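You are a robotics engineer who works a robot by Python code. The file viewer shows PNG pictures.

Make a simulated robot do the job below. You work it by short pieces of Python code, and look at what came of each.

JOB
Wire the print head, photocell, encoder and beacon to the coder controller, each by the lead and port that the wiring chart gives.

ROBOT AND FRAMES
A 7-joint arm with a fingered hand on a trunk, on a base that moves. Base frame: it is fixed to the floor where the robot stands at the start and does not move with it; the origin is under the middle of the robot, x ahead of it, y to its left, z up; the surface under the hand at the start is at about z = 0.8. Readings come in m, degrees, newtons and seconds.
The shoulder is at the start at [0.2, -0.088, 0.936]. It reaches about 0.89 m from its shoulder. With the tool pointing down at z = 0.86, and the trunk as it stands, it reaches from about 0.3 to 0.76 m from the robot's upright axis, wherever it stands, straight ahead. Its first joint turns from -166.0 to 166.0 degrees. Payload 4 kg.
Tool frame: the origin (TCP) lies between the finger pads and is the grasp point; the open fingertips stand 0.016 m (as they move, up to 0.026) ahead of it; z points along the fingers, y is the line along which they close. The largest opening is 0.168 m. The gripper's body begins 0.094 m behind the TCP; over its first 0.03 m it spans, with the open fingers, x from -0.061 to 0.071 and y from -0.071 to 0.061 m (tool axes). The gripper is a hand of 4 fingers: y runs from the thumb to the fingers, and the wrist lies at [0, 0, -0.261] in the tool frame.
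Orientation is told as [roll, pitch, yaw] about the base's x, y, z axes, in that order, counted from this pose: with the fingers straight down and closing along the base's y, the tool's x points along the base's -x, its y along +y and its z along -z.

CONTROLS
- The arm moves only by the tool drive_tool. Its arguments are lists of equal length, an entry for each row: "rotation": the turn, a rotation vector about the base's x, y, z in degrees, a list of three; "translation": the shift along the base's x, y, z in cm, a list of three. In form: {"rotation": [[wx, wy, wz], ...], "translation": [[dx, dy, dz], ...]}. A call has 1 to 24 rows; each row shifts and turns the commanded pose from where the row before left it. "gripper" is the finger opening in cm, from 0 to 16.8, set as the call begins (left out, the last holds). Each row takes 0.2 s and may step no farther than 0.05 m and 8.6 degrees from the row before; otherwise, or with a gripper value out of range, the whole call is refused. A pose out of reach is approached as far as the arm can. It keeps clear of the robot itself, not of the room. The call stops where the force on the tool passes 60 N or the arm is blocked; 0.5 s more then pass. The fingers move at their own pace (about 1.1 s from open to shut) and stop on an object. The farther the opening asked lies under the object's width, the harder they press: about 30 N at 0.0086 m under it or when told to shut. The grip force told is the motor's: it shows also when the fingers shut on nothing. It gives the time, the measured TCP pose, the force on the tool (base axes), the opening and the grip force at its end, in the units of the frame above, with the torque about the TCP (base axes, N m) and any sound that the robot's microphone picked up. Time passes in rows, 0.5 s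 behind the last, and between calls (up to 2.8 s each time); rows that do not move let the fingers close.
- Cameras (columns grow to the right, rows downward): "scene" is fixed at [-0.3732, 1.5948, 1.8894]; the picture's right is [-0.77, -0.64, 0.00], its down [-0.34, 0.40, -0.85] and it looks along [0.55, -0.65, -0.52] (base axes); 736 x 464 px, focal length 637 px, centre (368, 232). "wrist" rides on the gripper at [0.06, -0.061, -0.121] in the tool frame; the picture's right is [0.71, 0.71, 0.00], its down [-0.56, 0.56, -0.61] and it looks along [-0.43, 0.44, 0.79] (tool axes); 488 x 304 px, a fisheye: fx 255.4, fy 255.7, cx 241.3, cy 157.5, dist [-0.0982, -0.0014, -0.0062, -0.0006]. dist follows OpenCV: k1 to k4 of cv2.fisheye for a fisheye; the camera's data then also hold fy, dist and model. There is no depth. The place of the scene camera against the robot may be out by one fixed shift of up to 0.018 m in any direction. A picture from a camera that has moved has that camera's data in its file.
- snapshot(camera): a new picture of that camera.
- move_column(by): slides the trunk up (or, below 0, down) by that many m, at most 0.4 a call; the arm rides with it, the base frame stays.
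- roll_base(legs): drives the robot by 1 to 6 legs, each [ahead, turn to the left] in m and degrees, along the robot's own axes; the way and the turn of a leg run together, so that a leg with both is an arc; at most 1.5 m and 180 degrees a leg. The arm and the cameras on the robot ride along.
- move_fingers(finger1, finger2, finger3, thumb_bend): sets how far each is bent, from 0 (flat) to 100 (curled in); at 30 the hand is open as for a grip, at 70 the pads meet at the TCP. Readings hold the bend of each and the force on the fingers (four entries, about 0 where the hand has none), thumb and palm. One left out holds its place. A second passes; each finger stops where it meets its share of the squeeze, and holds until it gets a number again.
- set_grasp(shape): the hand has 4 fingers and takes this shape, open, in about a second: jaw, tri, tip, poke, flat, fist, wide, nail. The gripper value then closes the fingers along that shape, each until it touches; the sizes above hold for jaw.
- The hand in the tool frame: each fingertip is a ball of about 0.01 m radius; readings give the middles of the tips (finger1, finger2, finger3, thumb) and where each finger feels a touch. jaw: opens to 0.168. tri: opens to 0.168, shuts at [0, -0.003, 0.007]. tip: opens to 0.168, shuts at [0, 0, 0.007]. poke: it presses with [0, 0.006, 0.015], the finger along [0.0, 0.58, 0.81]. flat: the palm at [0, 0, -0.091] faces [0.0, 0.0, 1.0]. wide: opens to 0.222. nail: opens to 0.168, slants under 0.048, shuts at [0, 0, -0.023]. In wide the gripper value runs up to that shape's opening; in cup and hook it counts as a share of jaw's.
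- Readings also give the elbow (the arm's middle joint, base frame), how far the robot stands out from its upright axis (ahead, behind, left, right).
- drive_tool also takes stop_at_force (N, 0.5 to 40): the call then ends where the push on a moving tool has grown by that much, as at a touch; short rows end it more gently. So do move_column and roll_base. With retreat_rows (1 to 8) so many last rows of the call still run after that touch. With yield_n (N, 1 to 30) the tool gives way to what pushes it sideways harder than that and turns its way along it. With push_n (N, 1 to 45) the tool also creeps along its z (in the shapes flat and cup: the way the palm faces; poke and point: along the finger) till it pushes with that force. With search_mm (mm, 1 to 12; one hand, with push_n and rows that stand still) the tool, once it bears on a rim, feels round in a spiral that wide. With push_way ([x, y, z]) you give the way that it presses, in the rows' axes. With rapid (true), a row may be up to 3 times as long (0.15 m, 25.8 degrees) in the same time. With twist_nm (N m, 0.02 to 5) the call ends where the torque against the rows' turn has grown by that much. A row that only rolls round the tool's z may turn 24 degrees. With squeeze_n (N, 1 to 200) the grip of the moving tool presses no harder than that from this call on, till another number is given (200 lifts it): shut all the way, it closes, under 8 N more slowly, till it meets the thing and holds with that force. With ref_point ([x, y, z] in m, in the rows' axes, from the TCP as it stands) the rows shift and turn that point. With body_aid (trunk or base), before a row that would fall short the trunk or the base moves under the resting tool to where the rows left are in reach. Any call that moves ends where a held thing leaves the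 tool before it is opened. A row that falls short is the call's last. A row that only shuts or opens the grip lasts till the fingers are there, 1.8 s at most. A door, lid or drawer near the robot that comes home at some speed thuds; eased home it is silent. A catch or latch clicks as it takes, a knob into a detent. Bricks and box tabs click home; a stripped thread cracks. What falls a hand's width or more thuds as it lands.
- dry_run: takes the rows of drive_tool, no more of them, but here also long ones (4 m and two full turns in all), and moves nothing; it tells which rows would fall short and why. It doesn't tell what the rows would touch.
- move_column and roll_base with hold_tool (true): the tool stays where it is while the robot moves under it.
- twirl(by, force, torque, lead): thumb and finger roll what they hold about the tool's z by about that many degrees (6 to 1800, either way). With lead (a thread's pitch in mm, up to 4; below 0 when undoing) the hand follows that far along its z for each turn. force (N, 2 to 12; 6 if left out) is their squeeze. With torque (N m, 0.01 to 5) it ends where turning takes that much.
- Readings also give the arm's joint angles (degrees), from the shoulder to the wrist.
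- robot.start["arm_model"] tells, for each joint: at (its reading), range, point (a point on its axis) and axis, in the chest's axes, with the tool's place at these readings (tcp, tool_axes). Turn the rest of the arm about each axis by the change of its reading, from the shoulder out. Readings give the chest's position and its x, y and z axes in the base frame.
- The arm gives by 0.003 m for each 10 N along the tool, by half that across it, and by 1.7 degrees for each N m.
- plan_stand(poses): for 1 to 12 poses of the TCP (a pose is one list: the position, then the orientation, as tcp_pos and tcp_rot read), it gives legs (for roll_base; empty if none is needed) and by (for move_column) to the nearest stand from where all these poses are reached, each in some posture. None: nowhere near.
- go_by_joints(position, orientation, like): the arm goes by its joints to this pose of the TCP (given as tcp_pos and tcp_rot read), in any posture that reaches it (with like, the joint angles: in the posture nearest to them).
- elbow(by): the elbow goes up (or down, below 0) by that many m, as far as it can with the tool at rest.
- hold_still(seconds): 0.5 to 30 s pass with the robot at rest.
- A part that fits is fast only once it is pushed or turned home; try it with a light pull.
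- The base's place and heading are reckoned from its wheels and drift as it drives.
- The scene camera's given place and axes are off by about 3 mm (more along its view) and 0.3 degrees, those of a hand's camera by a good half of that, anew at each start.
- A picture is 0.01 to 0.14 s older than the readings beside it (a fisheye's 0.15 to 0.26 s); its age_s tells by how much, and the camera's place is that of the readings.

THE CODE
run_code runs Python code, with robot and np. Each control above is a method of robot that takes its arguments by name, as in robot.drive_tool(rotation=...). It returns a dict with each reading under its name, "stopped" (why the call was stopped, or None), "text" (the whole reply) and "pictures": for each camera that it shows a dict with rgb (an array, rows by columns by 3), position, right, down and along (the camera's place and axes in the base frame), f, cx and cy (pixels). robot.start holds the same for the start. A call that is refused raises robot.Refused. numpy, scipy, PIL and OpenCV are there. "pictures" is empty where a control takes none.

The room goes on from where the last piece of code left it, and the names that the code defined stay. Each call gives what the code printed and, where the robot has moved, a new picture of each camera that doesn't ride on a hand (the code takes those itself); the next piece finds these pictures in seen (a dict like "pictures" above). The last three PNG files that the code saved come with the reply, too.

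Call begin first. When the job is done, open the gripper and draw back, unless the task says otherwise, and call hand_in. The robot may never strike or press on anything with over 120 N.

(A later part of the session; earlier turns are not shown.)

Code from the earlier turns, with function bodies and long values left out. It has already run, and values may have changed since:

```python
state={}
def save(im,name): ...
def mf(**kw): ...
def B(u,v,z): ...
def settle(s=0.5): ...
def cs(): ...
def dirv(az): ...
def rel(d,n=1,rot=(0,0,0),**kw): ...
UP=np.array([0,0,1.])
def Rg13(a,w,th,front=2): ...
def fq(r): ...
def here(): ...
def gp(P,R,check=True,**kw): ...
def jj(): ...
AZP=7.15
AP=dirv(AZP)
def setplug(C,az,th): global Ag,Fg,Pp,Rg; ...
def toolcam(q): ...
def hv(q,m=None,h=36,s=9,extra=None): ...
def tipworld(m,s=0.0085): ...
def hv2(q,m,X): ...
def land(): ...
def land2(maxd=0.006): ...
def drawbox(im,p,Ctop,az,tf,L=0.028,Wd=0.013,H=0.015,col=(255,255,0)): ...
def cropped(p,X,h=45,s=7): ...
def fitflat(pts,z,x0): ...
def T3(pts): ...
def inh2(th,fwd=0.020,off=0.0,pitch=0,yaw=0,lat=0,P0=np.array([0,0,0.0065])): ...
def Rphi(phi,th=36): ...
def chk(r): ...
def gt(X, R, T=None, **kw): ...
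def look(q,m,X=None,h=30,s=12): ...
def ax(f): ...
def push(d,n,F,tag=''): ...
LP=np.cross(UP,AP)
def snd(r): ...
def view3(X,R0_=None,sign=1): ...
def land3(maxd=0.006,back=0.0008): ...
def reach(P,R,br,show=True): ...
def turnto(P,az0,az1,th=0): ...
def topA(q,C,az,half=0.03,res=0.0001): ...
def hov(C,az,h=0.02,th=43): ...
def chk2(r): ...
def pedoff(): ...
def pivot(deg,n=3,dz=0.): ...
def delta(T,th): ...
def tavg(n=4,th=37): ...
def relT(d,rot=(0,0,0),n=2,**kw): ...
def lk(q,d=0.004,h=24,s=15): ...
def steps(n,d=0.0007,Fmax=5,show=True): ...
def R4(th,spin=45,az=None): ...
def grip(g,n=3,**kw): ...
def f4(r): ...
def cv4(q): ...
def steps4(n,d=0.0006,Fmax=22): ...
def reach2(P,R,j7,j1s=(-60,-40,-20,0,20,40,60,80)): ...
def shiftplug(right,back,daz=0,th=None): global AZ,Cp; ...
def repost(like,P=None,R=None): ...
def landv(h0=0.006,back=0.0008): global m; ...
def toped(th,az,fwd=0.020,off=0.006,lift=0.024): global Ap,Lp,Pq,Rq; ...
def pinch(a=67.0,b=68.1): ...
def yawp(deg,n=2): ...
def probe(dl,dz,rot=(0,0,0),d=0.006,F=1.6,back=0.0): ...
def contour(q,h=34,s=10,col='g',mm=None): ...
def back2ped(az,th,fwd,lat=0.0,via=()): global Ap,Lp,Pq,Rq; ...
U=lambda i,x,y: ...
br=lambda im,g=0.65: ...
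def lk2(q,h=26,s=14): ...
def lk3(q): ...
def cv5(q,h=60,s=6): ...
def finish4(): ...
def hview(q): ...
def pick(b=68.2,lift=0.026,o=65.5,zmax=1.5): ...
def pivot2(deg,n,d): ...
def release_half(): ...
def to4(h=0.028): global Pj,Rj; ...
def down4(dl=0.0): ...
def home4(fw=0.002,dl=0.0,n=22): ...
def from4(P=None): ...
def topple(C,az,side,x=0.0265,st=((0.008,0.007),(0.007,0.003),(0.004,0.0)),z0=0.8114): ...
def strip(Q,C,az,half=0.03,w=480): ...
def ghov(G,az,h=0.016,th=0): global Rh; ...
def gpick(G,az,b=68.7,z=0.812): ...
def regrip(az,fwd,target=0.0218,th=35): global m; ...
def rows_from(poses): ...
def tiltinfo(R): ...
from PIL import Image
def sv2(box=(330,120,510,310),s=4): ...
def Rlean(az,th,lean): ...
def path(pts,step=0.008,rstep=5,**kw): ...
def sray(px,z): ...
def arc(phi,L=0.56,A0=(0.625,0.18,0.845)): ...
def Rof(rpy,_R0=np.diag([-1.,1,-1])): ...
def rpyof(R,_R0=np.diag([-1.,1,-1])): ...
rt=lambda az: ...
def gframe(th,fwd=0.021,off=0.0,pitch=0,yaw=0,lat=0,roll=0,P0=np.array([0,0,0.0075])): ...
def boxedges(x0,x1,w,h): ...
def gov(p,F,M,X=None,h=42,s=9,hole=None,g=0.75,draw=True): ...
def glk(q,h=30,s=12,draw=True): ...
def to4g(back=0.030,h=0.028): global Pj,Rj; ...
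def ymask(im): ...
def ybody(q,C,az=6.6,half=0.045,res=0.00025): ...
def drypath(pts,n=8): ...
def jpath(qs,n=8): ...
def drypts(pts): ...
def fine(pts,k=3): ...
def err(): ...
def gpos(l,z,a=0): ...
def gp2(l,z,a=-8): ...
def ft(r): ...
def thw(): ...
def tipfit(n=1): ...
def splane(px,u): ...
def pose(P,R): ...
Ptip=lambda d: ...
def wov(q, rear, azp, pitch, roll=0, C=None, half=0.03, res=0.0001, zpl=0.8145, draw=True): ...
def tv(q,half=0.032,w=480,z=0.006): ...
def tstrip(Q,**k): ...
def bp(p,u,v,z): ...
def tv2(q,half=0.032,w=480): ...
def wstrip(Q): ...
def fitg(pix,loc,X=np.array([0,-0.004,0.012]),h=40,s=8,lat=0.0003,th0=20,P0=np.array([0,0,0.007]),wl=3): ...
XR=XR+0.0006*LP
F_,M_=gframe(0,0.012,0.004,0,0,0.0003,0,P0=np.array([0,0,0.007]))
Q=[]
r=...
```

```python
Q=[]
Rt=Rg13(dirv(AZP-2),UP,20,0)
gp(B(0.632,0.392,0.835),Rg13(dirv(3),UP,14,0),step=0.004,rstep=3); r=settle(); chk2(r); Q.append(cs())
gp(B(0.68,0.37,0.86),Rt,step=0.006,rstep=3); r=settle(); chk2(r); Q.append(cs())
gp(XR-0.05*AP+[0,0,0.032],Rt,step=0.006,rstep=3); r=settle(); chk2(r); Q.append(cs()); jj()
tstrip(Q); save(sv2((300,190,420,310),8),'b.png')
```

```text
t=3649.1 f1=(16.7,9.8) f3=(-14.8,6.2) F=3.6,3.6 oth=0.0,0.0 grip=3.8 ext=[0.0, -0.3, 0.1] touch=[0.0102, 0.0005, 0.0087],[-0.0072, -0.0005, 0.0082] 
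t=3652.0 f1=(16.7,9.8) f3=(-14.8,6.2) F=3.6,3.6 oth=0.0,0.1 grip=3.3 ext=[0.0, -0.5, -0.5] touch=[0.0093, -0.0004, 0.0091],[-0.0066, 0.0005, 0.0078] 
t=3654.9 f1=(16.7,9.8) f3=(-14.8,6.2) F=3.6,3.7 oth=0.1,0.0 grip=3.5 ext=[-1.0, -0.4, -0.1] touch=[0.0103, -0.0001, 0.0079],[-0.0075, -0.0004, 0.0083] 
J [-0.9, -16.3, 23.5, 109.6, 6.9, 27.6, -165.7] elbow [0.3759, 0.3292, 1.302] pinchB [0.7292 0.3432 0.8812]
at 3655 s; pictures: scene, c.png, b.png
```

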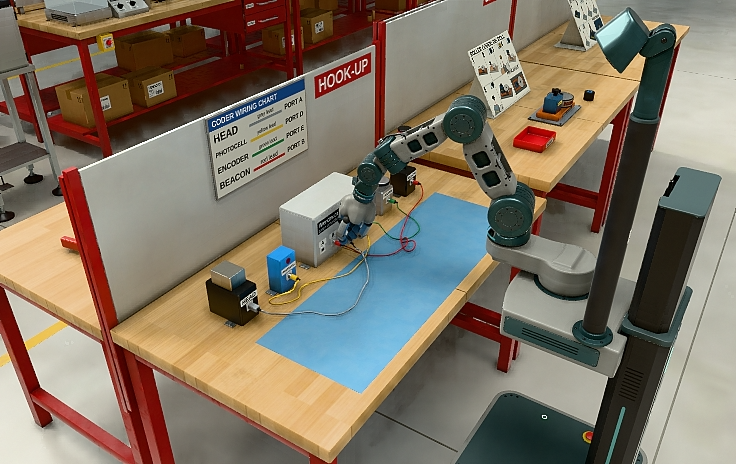

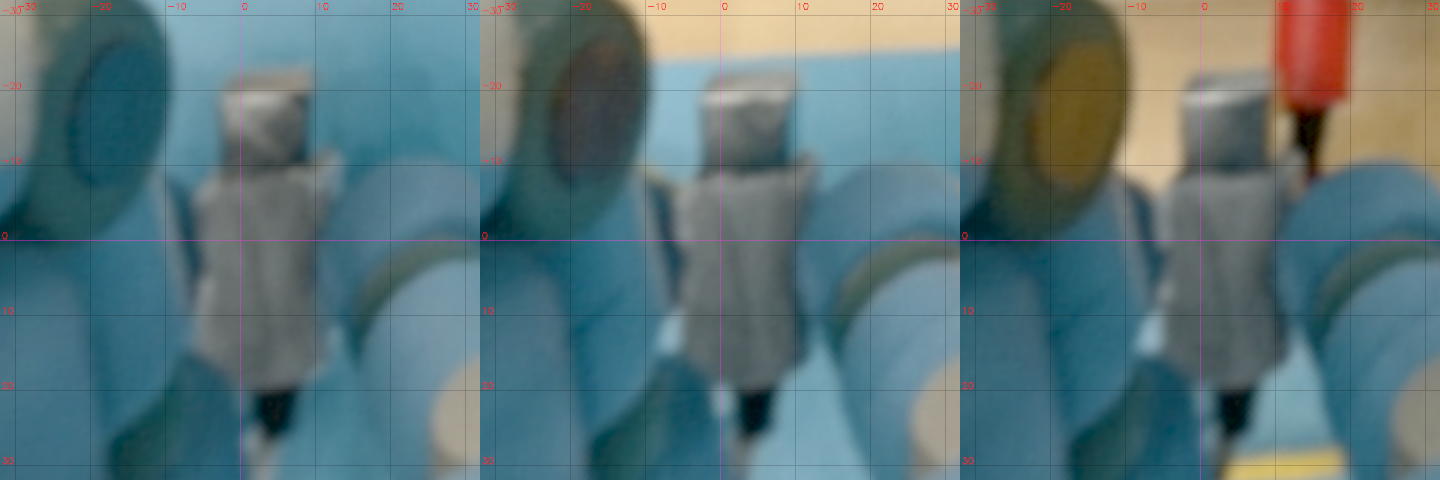

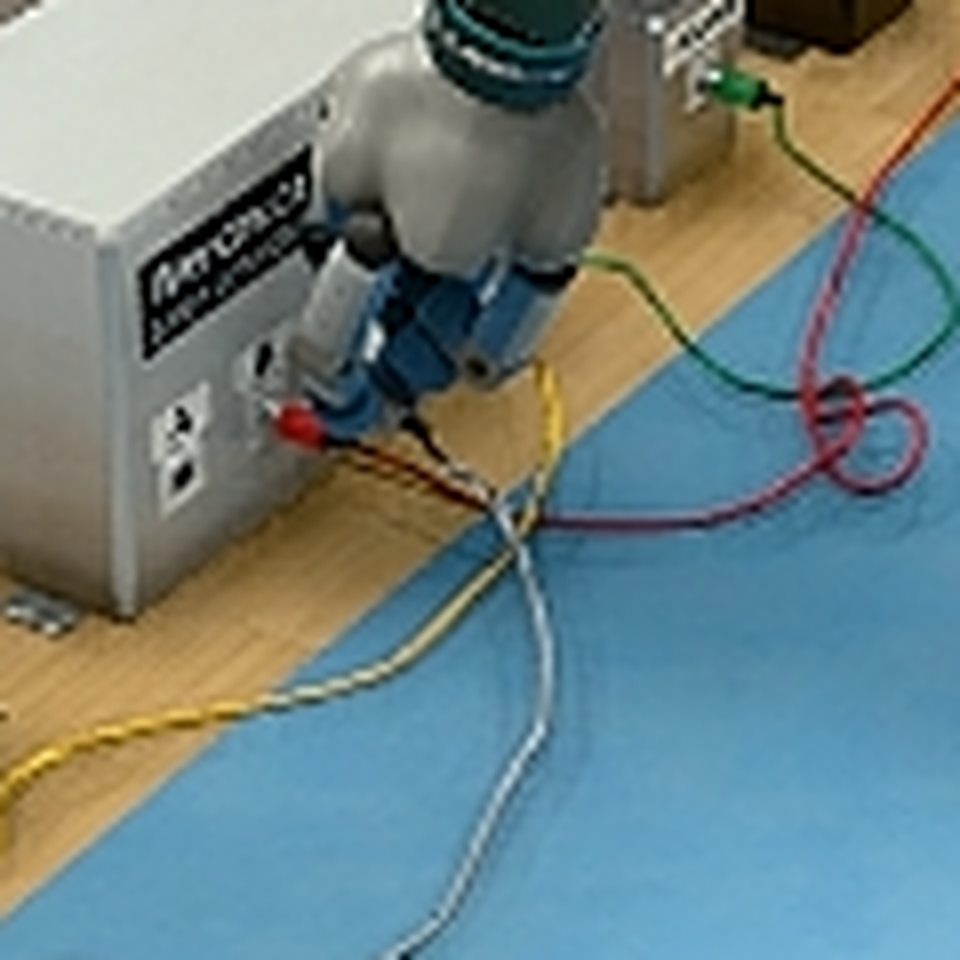

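```python
tz=Rt[:,2]
Pc=XR-0.0355*AP+0.002*LP+[0,0,0.017]
gp(Pc-0.011*tz,Rt,step=0.004); gp(Pc-0.007*tz,Rt,step=0.002); r=settle(); chk2(r); q=cs(); print(ax((here()-XR)*1000))
def bview(q,half=0.032):
    im=topA(q,XR-0.028*AP+[0,0,0.0],AZP,half)
    return br(im,0.6)
save(np.hstack([bview(q),br(tv(q,w=640),0.55)]),'c.png')
```

```text
t=3657.7 f1=(16.7,9.8) f3=(-14.8,6.2) F=3.6,3.6 oth=0.0,0.1 grip=4.0 ext=[0.8, 0.4, -0.7] touch=[0.0097, -0.0002, 0.0085],[-0.0075, 0.0, 0.0077] 
[-36.87   3.11  22.73]
at 3658 s; pictures: scene, c.png
```

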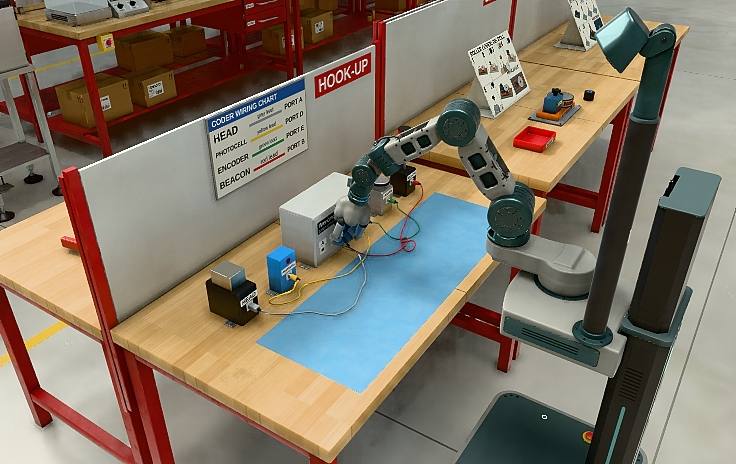

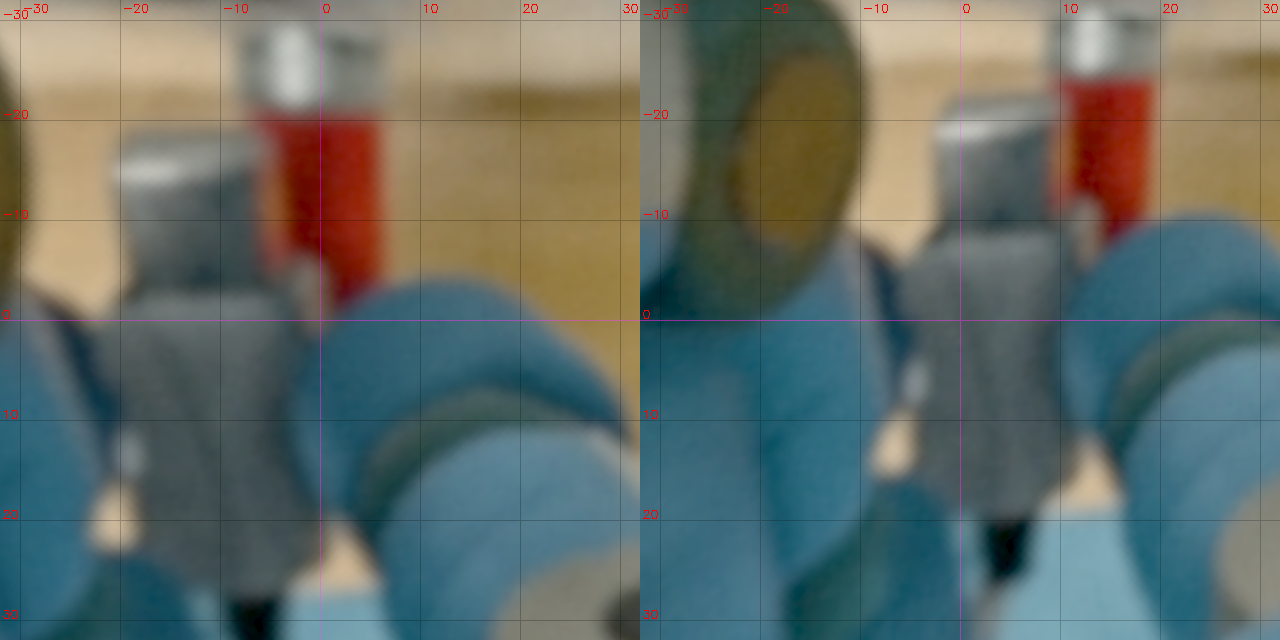

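```python
def fz(r):
    t=r.get('touch') or [None]*4; F=np.array(r.get('mean force') or r['force'])
    print('t',r['t'],'F',r['finger forces'][0],r['finger forces'][2],r['finger forces'][4],'ext',ax(F),'along',round(-F@state['R'][:,2],1),'pos',ax((here()-XR)*1000),'tips',np.round(np.array(r['fingertips'])[[0,2]][:,[0,2]]*1000,1).tolist(),'touch',[None if x is None else np.round(np.array(x)*1000,1).tolist() for x in (t[0],t[2])],[s for s in snd(r) if not s.startswith('joints allow')])
Q=[]; n_=0
r=rel(0.003*tz,n=3); r=settle(); fz(r); n_=3
for i in range(14):
    r=rel(0.0007*tz,n=1); r=settle(); fz(r); n_+=0.7; Q.append(cs())
    if -np.array(r['mean force'])@tz>1.3 or min(r['finger forces'][0],r['finger forces'][2])<1: break
print(n_); tstrip(Q[-3:])
```

```text
t 3659.0 F 3.7 3.6 0.0 ext [-0.03  0.29 -0.03] along -0.0 pos [-36.41   2.75  20.23] tips [[16.7, 9.8], [-14.8, 6.2]] touch [[10.3, 0.7, 9.4], [-7.1, -0.3, 8.2]] []
t 3660.0 F 3.7 3.7 0.0 ext [-0.04 -0.19  0.07] along 0.1 pos [-35.07   2.98  18.43] tips [[16.7, 9.8], [-14.8, 6.2]] touch [[10.4, 0.2, 9.2], [-6.7, 0.2, 7.6]] []
t 3660.8 F 3.6 3.6 0.0 ext [-0.25 -0.38 -0.06] along 0.0 pos [-35.07   2.98  18.43] tips [[16.7, 9.8], [-14.8, 6.2]] touch [[10.2, 0.0, 9.2], [-7.0, -0.3, 8.0]] []
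t 3661.7 F 3.7 3.7 0.0 ext [-0.34  0.1   0.4 ] along 0.5 pos [-35.78   2.97  17.33] tips [[16.7, 9.8], [-14.8, 6.2]] touch [[10.0, -0.3, 8.9], [-6.7, -0.3, 8.3]] []
t 3663.0 F 4.5 5.1 0.1 ext [-0.47  0.46  1.76] along 1.8 pos [-35.24   2.5   17.03] tips [[18.8, 10.9], [-12.4, 8.4]] touch [[10.9, -0.3, 8.6], [-6.0, -0.5, 9.0]] []
5.800000000000001
at 3663 s; pictures: scene, c.png
```

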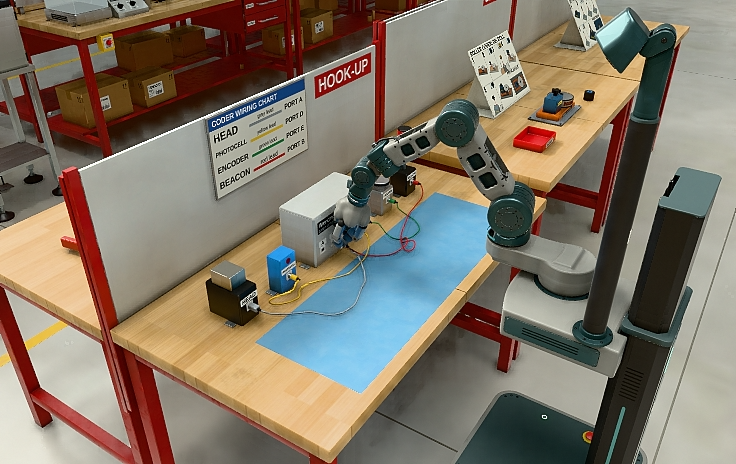

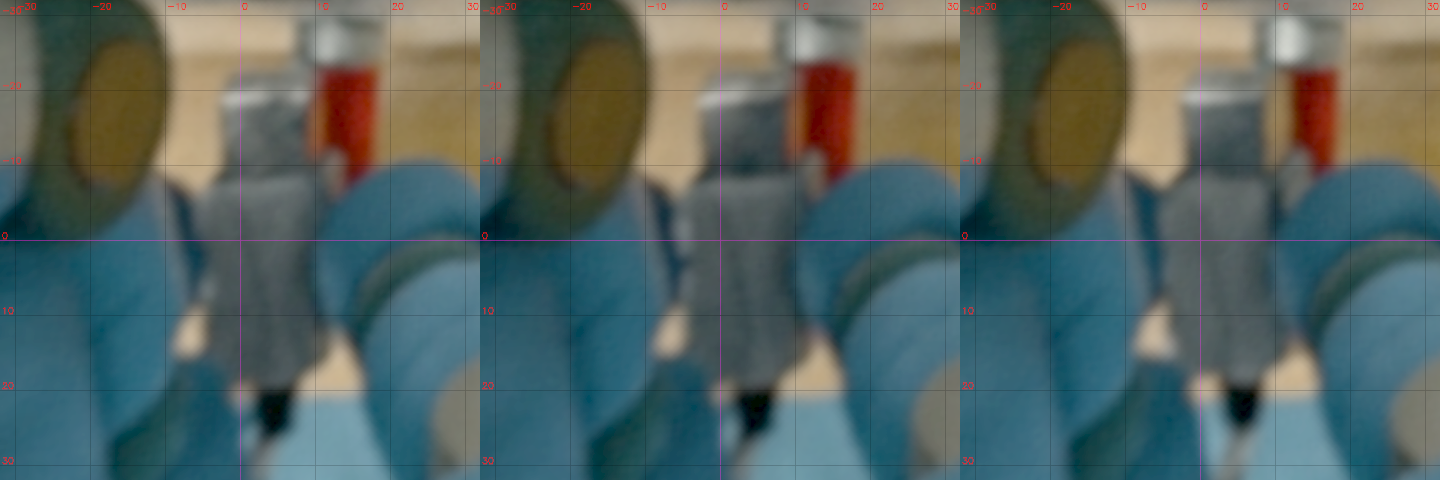

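```python
Q=[]
for i in range(3):
    r=rel(0.0007*tz,n=1); r=settle(); fz(r); n_+=0.7; Q.append(cs())
    if -np.array(r['mean force'])@tz>7 or min(r['finger forces'][0],r['finger forces'][2])<0.3: break
print(n_); tstrip(Q[-3:])
```

```text
t 3664.0 F 4.6 5.1 0.1 ext [-0.8   0.28  1.55] along 1.7 pos [-35.97   3.09  16.43] tips [[18.8, 10.9], [-13.1, 6.6]] touch [[11.6, -0.1, 8.9], [-5.1, 0.0, 8.8]] []
t 3664.9 F 4.8 5.6 0.0 ext [-1.85  0.18  2.28] along 2.8 pos [-35.69   2.05  15.53] tips [[18.8, 10.9], [-11.2, 6.4]] touch [[12.7, 0.3, 8.7], [-4.9, -0.2, 8.1]] []
t 3665.8 F 4.8 5.4 0.0 ext [-1.14 -0.02  2.26] along 2.5 pos [-36.09   2.1   15.23] tips [[18.8, 10.9], [-11.2, 6.4]] touch [[12.3, 0.4, 9.6], [-5.3, 0.2, 7.4]] []
7.900000000000001
at 3666 s; pictures: scene, c.png
```

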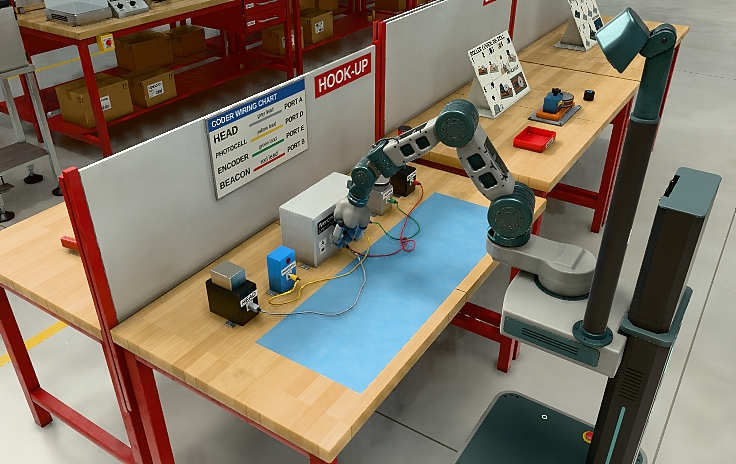

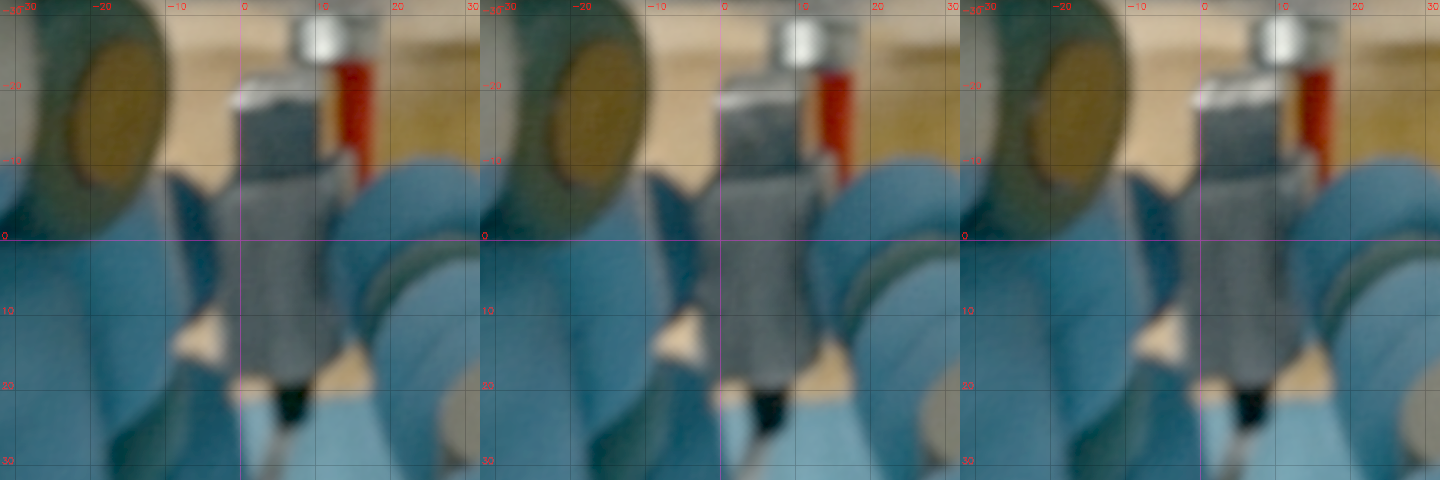

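```python
Q=[]
for i in range(2):
    r=rel(0.001*LP,n=2); r=settle(); fz(r); Q.append(cs())
r=rel(0.0007*tz,n=1); r=settle(); fz(r); n_+=0.7; Q.append(cs())
print(n_); tstrip(Q[-3:])
```

```text
t 3667.0 F 5.0 5.0 0.1 ext [-1.98 -0.37  2.68] along 3.2 pos [-35.51   4.35  15.33] tips [[18.8, 10.9], [-11.2, 6.4]] touch [[11.6, 0.4, 10.0], [-4.9, 0.4, 7.1]] []
t 3668.1 F 5.1 4.4 0.1 ext [-1.35 -1.2   2.16] along 2.5 pos [-36.12   4.21  14.73] tips [[18.8, 10.9], [-11.2, 6.4]] touch [[11.8, -0.2, 9.5], [-5.2, -0.1, 7.3]] []
t 3668.9 F 5.1 4.4 0.1 ext [-1.77 -1.03  1.82] along 2.3 pos [-36.1    4.31  14.73] tips [[18.8, 10.9], [-11.2, 6.4]] touch [[12.5, -0.8, 10.0], [-4.9, 0.2, 8.3]] []
8.600000000000001
at 3669 s; pictures: scene, c.png
```

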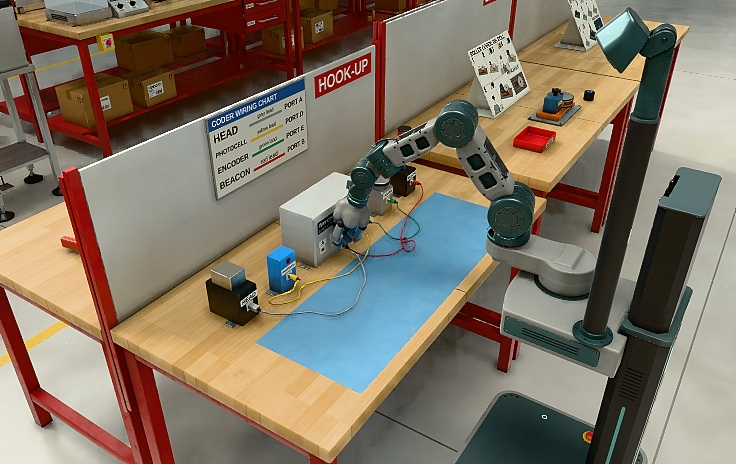

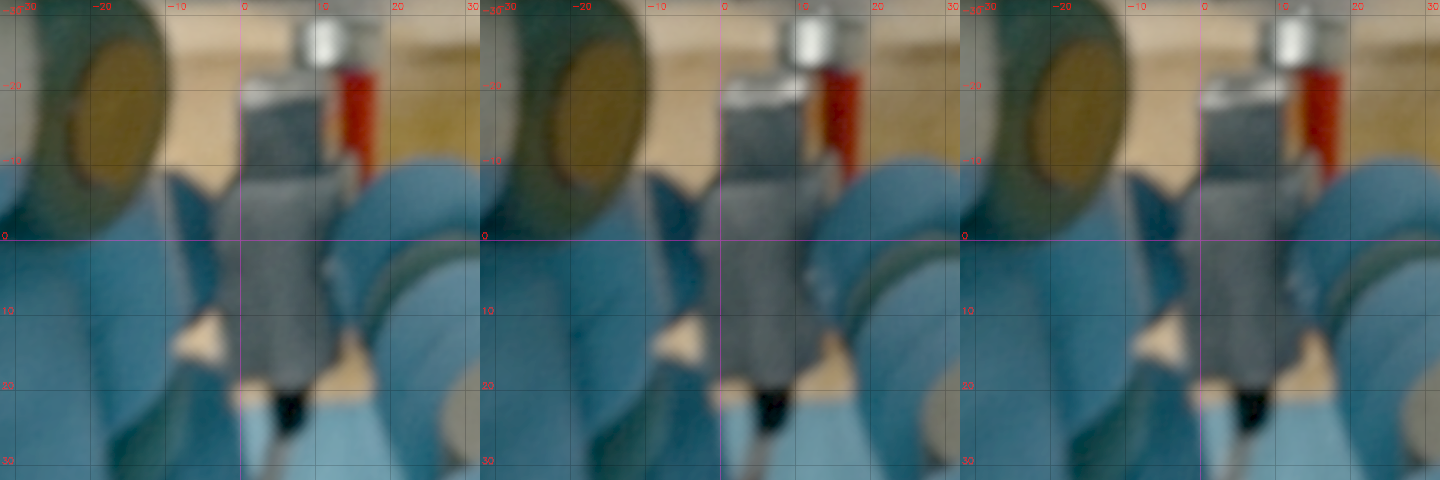

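```python
Q=[]
for i in range(3):
    r=rel([0,0,-0.0007],n=1); r=settle(); fz(r); n_+=0.7; Q.append(cs())
    if np.linalg.norm(r['mean force'])>7 or min(r['finger forces'][0],r['finger forces'][2])<0.3: break
print(n_); tstrip(Q[-3:]); save(sv2((325,225,365,260),24),'b.png')
```

```text
t 3670.2 F 3.3 3.4 0.0 ext [-0.48 -0.32  0.59] along 0.7 pos [-34.55   6.23  13.53] tips [[17.5, 10.7], [-10.1, 5.6]] touch [[14.5, 0.4, 10.5], [-3.0, -0.1, 7.2]] []
t 3671.5 F 3.6 3.5 0.0 ext [-0.32 -0.12  1.34] along 1.4 pos [-34.79   5.96  14.83] tips [[17.5, 10.7], [-10.1, 5.6]] touch [[13.9, 0.3, 9.7], [-2.5, 0.2, 6.5]] []
t 3672.4 F 3.5 3.8 0.0 ext [-0.57  0.25  2.02] along 2.1 pos [-34.91   5.68  14.34] tips [[17.5, 10.7], [-10.1, 5.6]] touch [[13.2, -0.5, 10.3], [-3.2, 0.8, 7.0]] []
10.7
at 3672 s; pictures: scene, c.png, b.png
```

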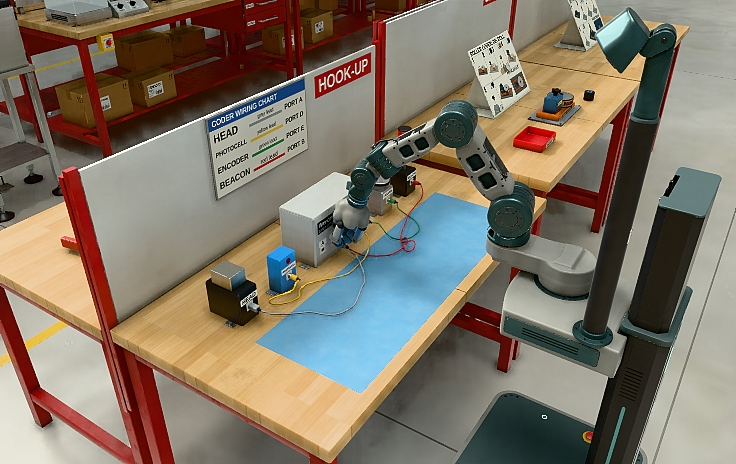

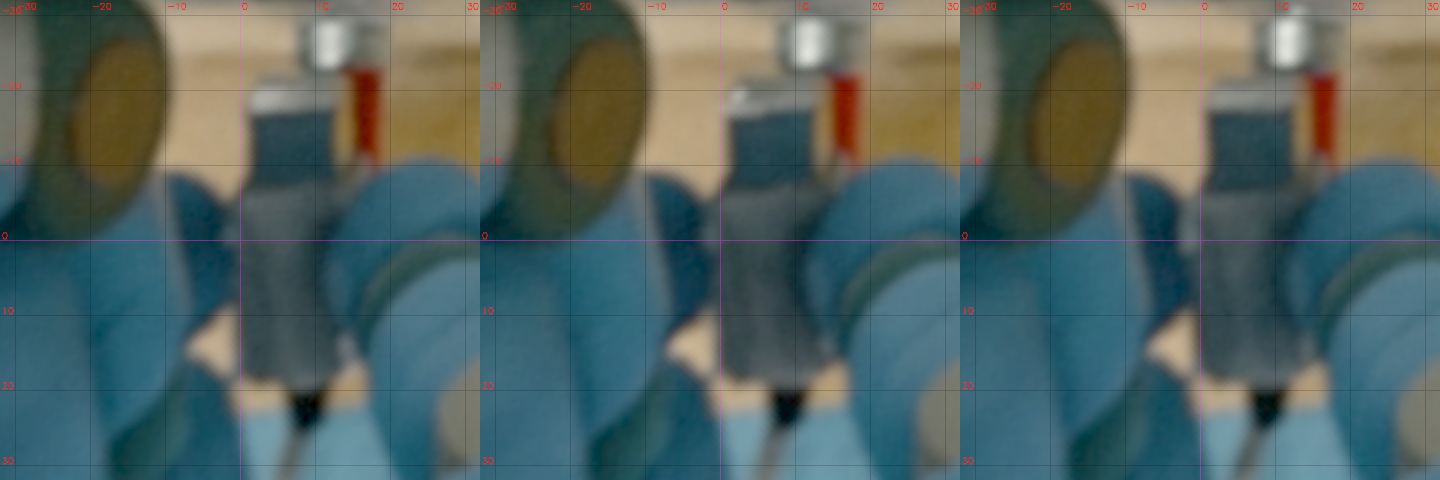

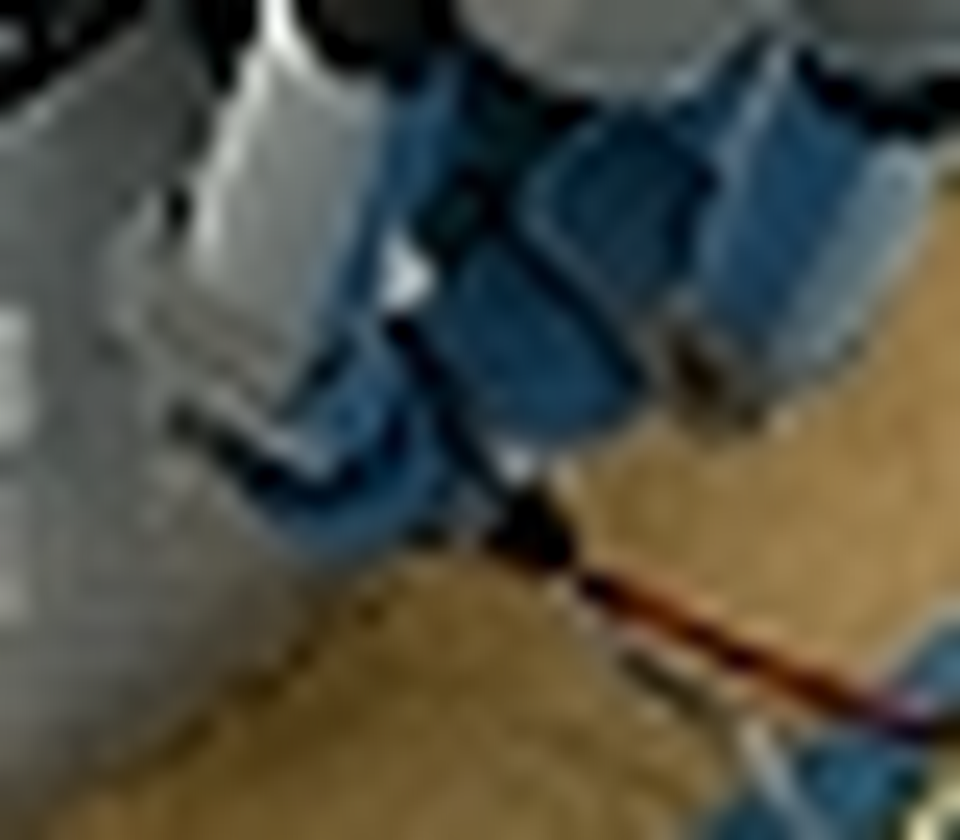

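```python
q=Q[-1]
ims=[]
for th_,off,ro in ((-10,0.005,10),(-10,0.002,10)):
    F_,M_=gframe(th_,0.0115,off,0,0,-0.0053,ro,P0=np.array([0,0,0.0085]))
    ims.append(gov(toolcam(q),F_,M_,X=np.array([0.004,-0.004,0.012]),h=40,s=8,g=0.55))
ims.append(gov(toolcam(q),F_,M_,X=np.array([0.004,-0.004,0.012]),h=40,s=8,g=0.55,draw=False))
save(np.hstack(ims),'c.png'); print(M_)
```

```text
[[ 0.     -0.9848  0.1736]
 [-0.9848  0.0302  0.171 ]
 [-0.1736 -0.171  -0.9698]]
at 3672 s; pictures: c.png
```

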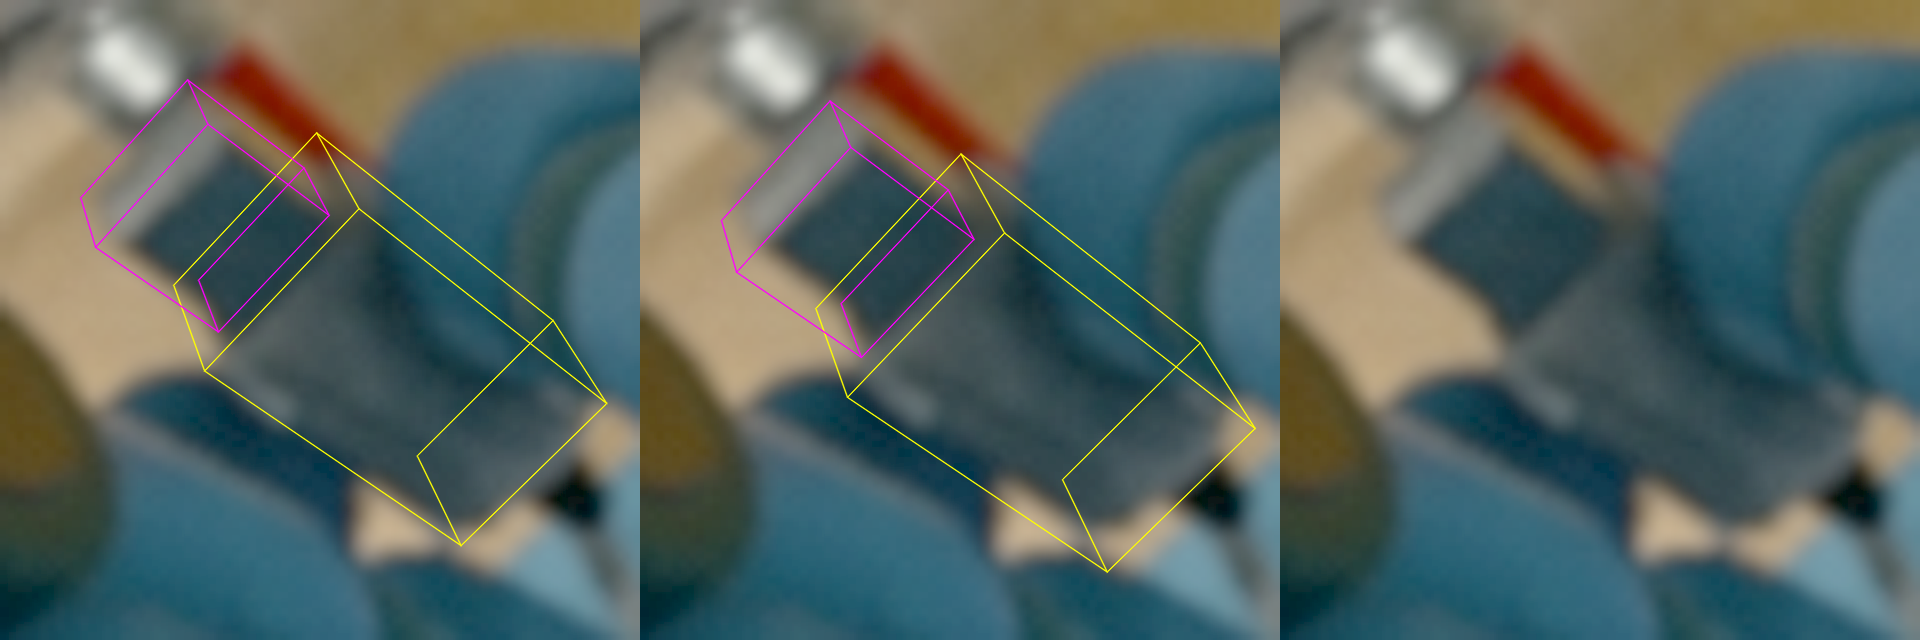

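```python
Q=[]
for i in range(3):
    r=pivot2(2.7,3,0.0014*AP+0.0002*LP); r=settle(); fz(r); Q.append(cs())
    if np.linalg.norm(r['mean force'])>6.5 or min(r['finger forces'][0],r['finger forces'][2])<0.3: break
tstrip(Q[-3:])
```

```text
t 3673.8 F 3.8 4.3 0.0 ext [-2.16 -0.29  1.98] along 2.7 pos [-34.23   4.34  12.67] tips [[17.5, 10.7], [-10.1, 5.6]] touch [[14.4, 0.3, 9.7], [-3.9, 0.2, 7.7]] []
t 3675.2 F 3.9 4.0 0.1 ext [-0.66 -0.23  1.55] along 1.7 pos [-32.37   6.54  12.49] tips [[17.5, 10.7], [-10.1, 5.6]] touch [[14.2, -0.4, 10.0], [-1.2, -0.5, 7.4]] []
t 3677.0 F 4.3 3.9 0.0 ext [-1.9  -0.78  2.18] along 2.8 pos [-30.77   5.97  13.37] tips [[17.5, 10.7], [-10.1, 5.6]] touch [[13.9, 0.1, 9.8], [-2.0, 0.1, 7.4]] []
at 3677 s; pictures: scene, c.png
```

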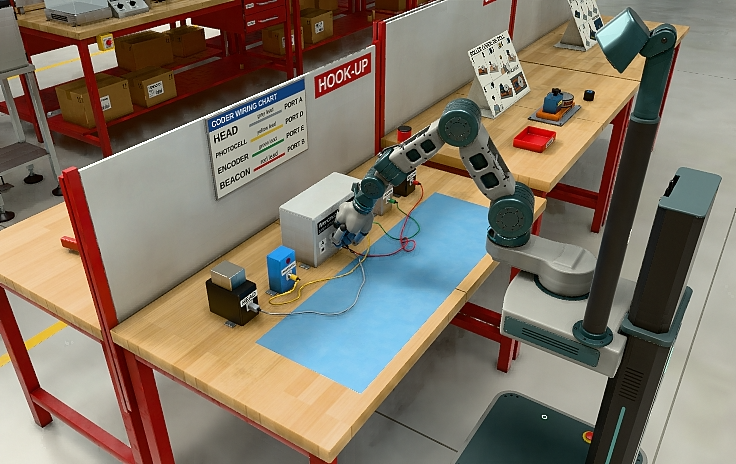

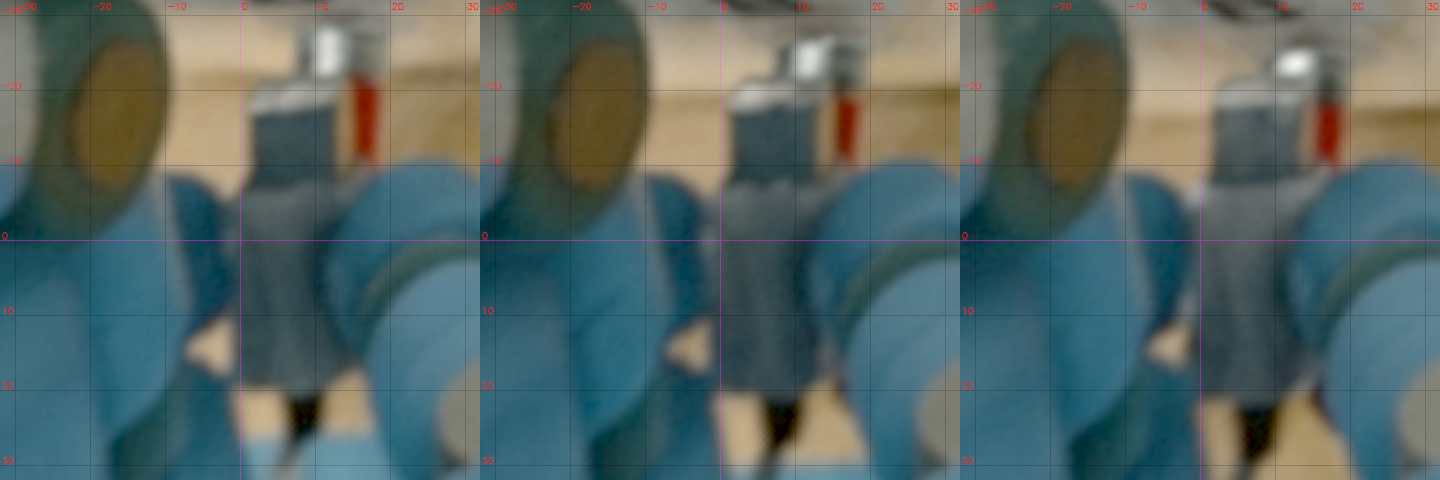

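```python
Q=[]
for i in range(3):
    dz=0.0003 if np.linalg.norm(state['r']['mean force'])>2.2 else 0
    r=pivot2(2.7,3,0.0012*AP+np.array([0,0,dz])); r=settle(); fz(r); Q.append(cs())
    if np.linalg.norm(r['mean force'])>6.5 or min(r['finger forces'][0],r['finger forces'][2])<0.3: break
print(np.degrees(np.arcsin(state['R'][:,2]@AP))); tstrip(Q[-3:])
```

```text
t 3678.7 F 3.9 4.4 0.0 ext [-2.12 -0.04  2.59] along 3.3 pos [-30.73   5.46  13.94] tips [[17.5, 10.7], [-10.1, 5.6]] touch [[14.7, 0.9, 9.8], [-2.3, -0.4, 7.7]] []
t 3680.3 F 0.5 0.3 0.1 ext [-0.29 -0.34  0.25] along 0.4 pos [-26.99   6.4   13.12] tips [[10.3, 8.0], [-15.0, 7.9]] touch [[5.1, 2.2, 12.7], [-6.2, 1.1, 6.0]] []
t 3682.1 F 0.8 0.3 0.0 ext [-0.4   0.05  0.29] along 0.5 pos [-26.31   6.32  13.12] tips [[12.1, 9.1], [-15.2, 7.7]] touch [[5.7, 3.2, 11.4], None] []
35.882121330766665
at 3682 s; pictures: scene, c.png
```

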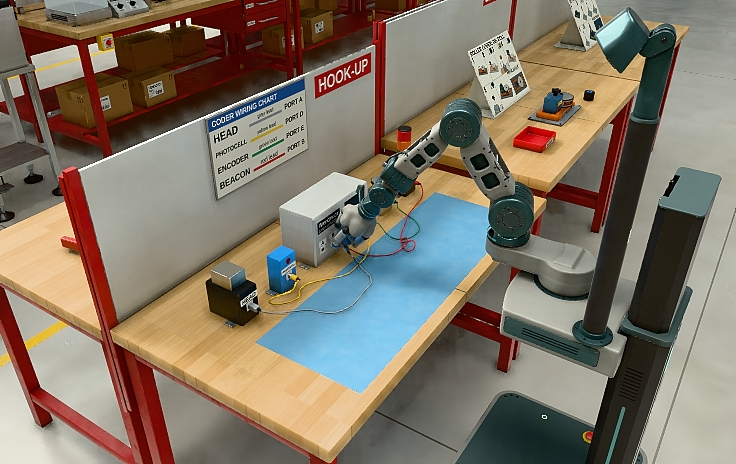

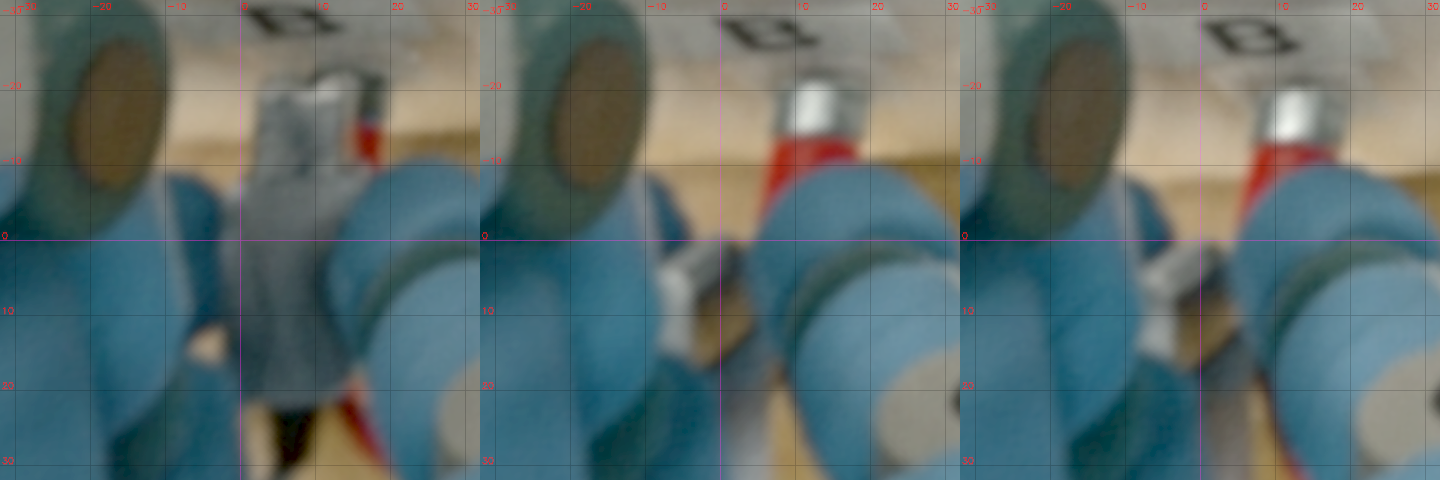

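```python
q=cs()
save(br(np.array(Image.fromarray(q['rgb']).crop((170,60,370,260)).resize((1000,1000),Image.BICUBIC)),0.6),'b.png'); save(sv2((315,215,385,280),14),'c.png')
```

```text
at 3682 s; pictures: b.png, c.png
```

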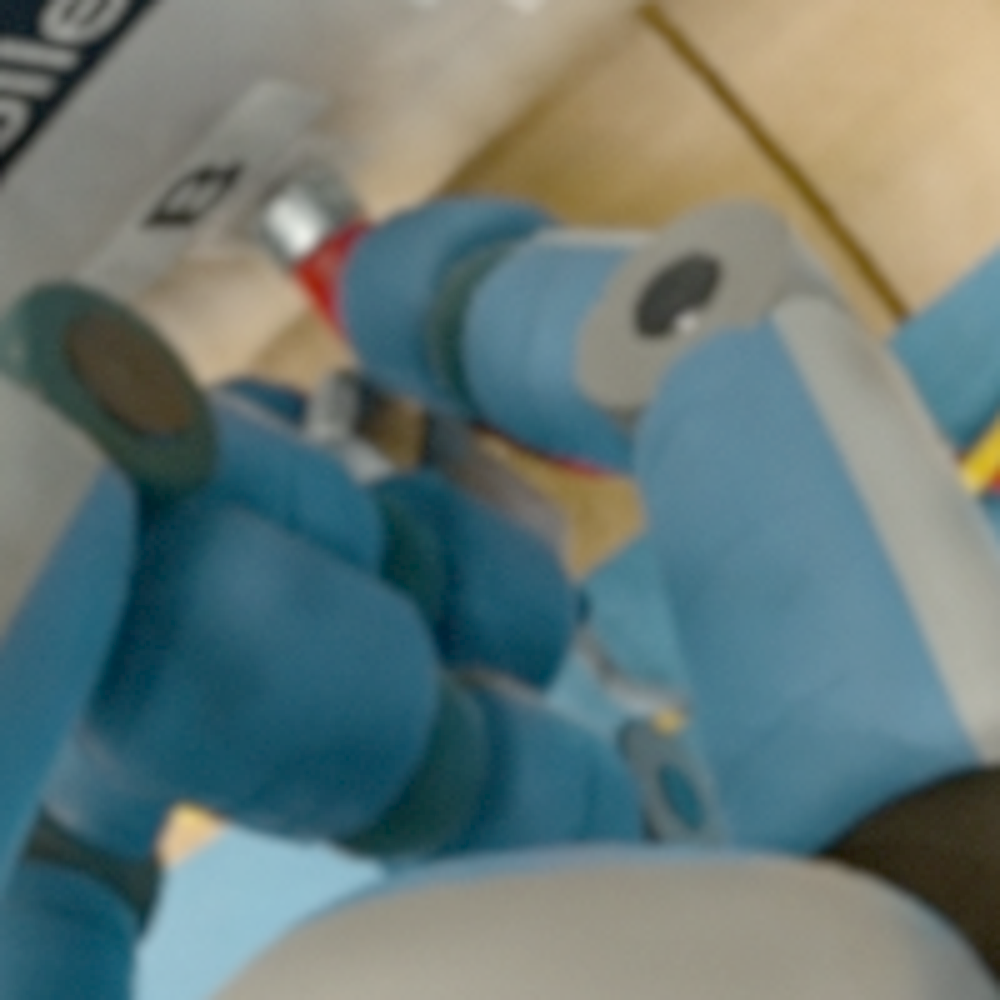

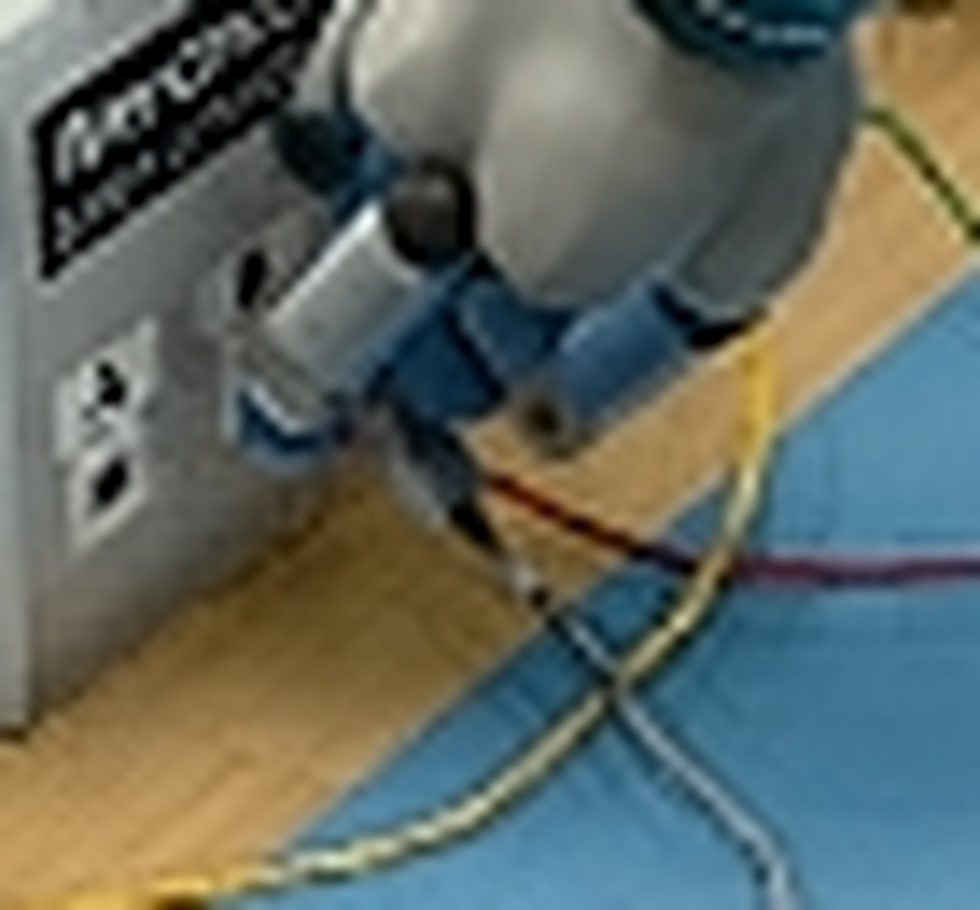

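```python
r=rel(0.012*LP-0.006*AP+np.array([0,0,0.001]),n=8); fq(r)
r=rel(0.016*LP-0.016*AP+np.array([0,0,-0.012]),n=10); fq(r)
r=rel(0.010*LP-0.018*AP+np.array([0,0,-0.024]),n=12,stop_at_force=2); fq(r); settle(); q=cs(); jj()
save(q['rgb'],'b.png'); save(sv2((300,215,390,300),11),'c.png')
```

```text
t=3684.0 f1=(16.5,10.1) f3=(-15.2,7.7) F=4.0,0.0 oth=0.1,0.0 grip=1.9 ext=[0.9, -3.5, 2.4] touch=[0.0149, 0.0042, 0.0191],None 
t=3686.4 f1=(20.3,11.7) f3=(-13.9,7.1) F=7.9,0.0 oth=0.0,0.1 grip=3.7 ext=[0.2, -5.7, 5.9] touch=[0.0215, -0.0037, 0.0222],None 
t=3687.7 f1=(17.0,10.8) f3=(-15.3,7.1) F=0.0,0.1 oth=0.0,0.0 grip=0.0 ext=[0.0, -3.3, 2.4] touch=None,None stopped in row 4: the force on the tool changed by as much as was asked; the commanded pose now lies on the row's line, as far along as the tool got
J [-5.3, -21.4, 25.7, 125.3, 16.6, -3.4, -155.6] elbow [0.3721, 0.3681, 1.2967] pinchB [0.7289 0.3743 0.8493]
at 3688 s; pictures: scene, b.png, c.png
```

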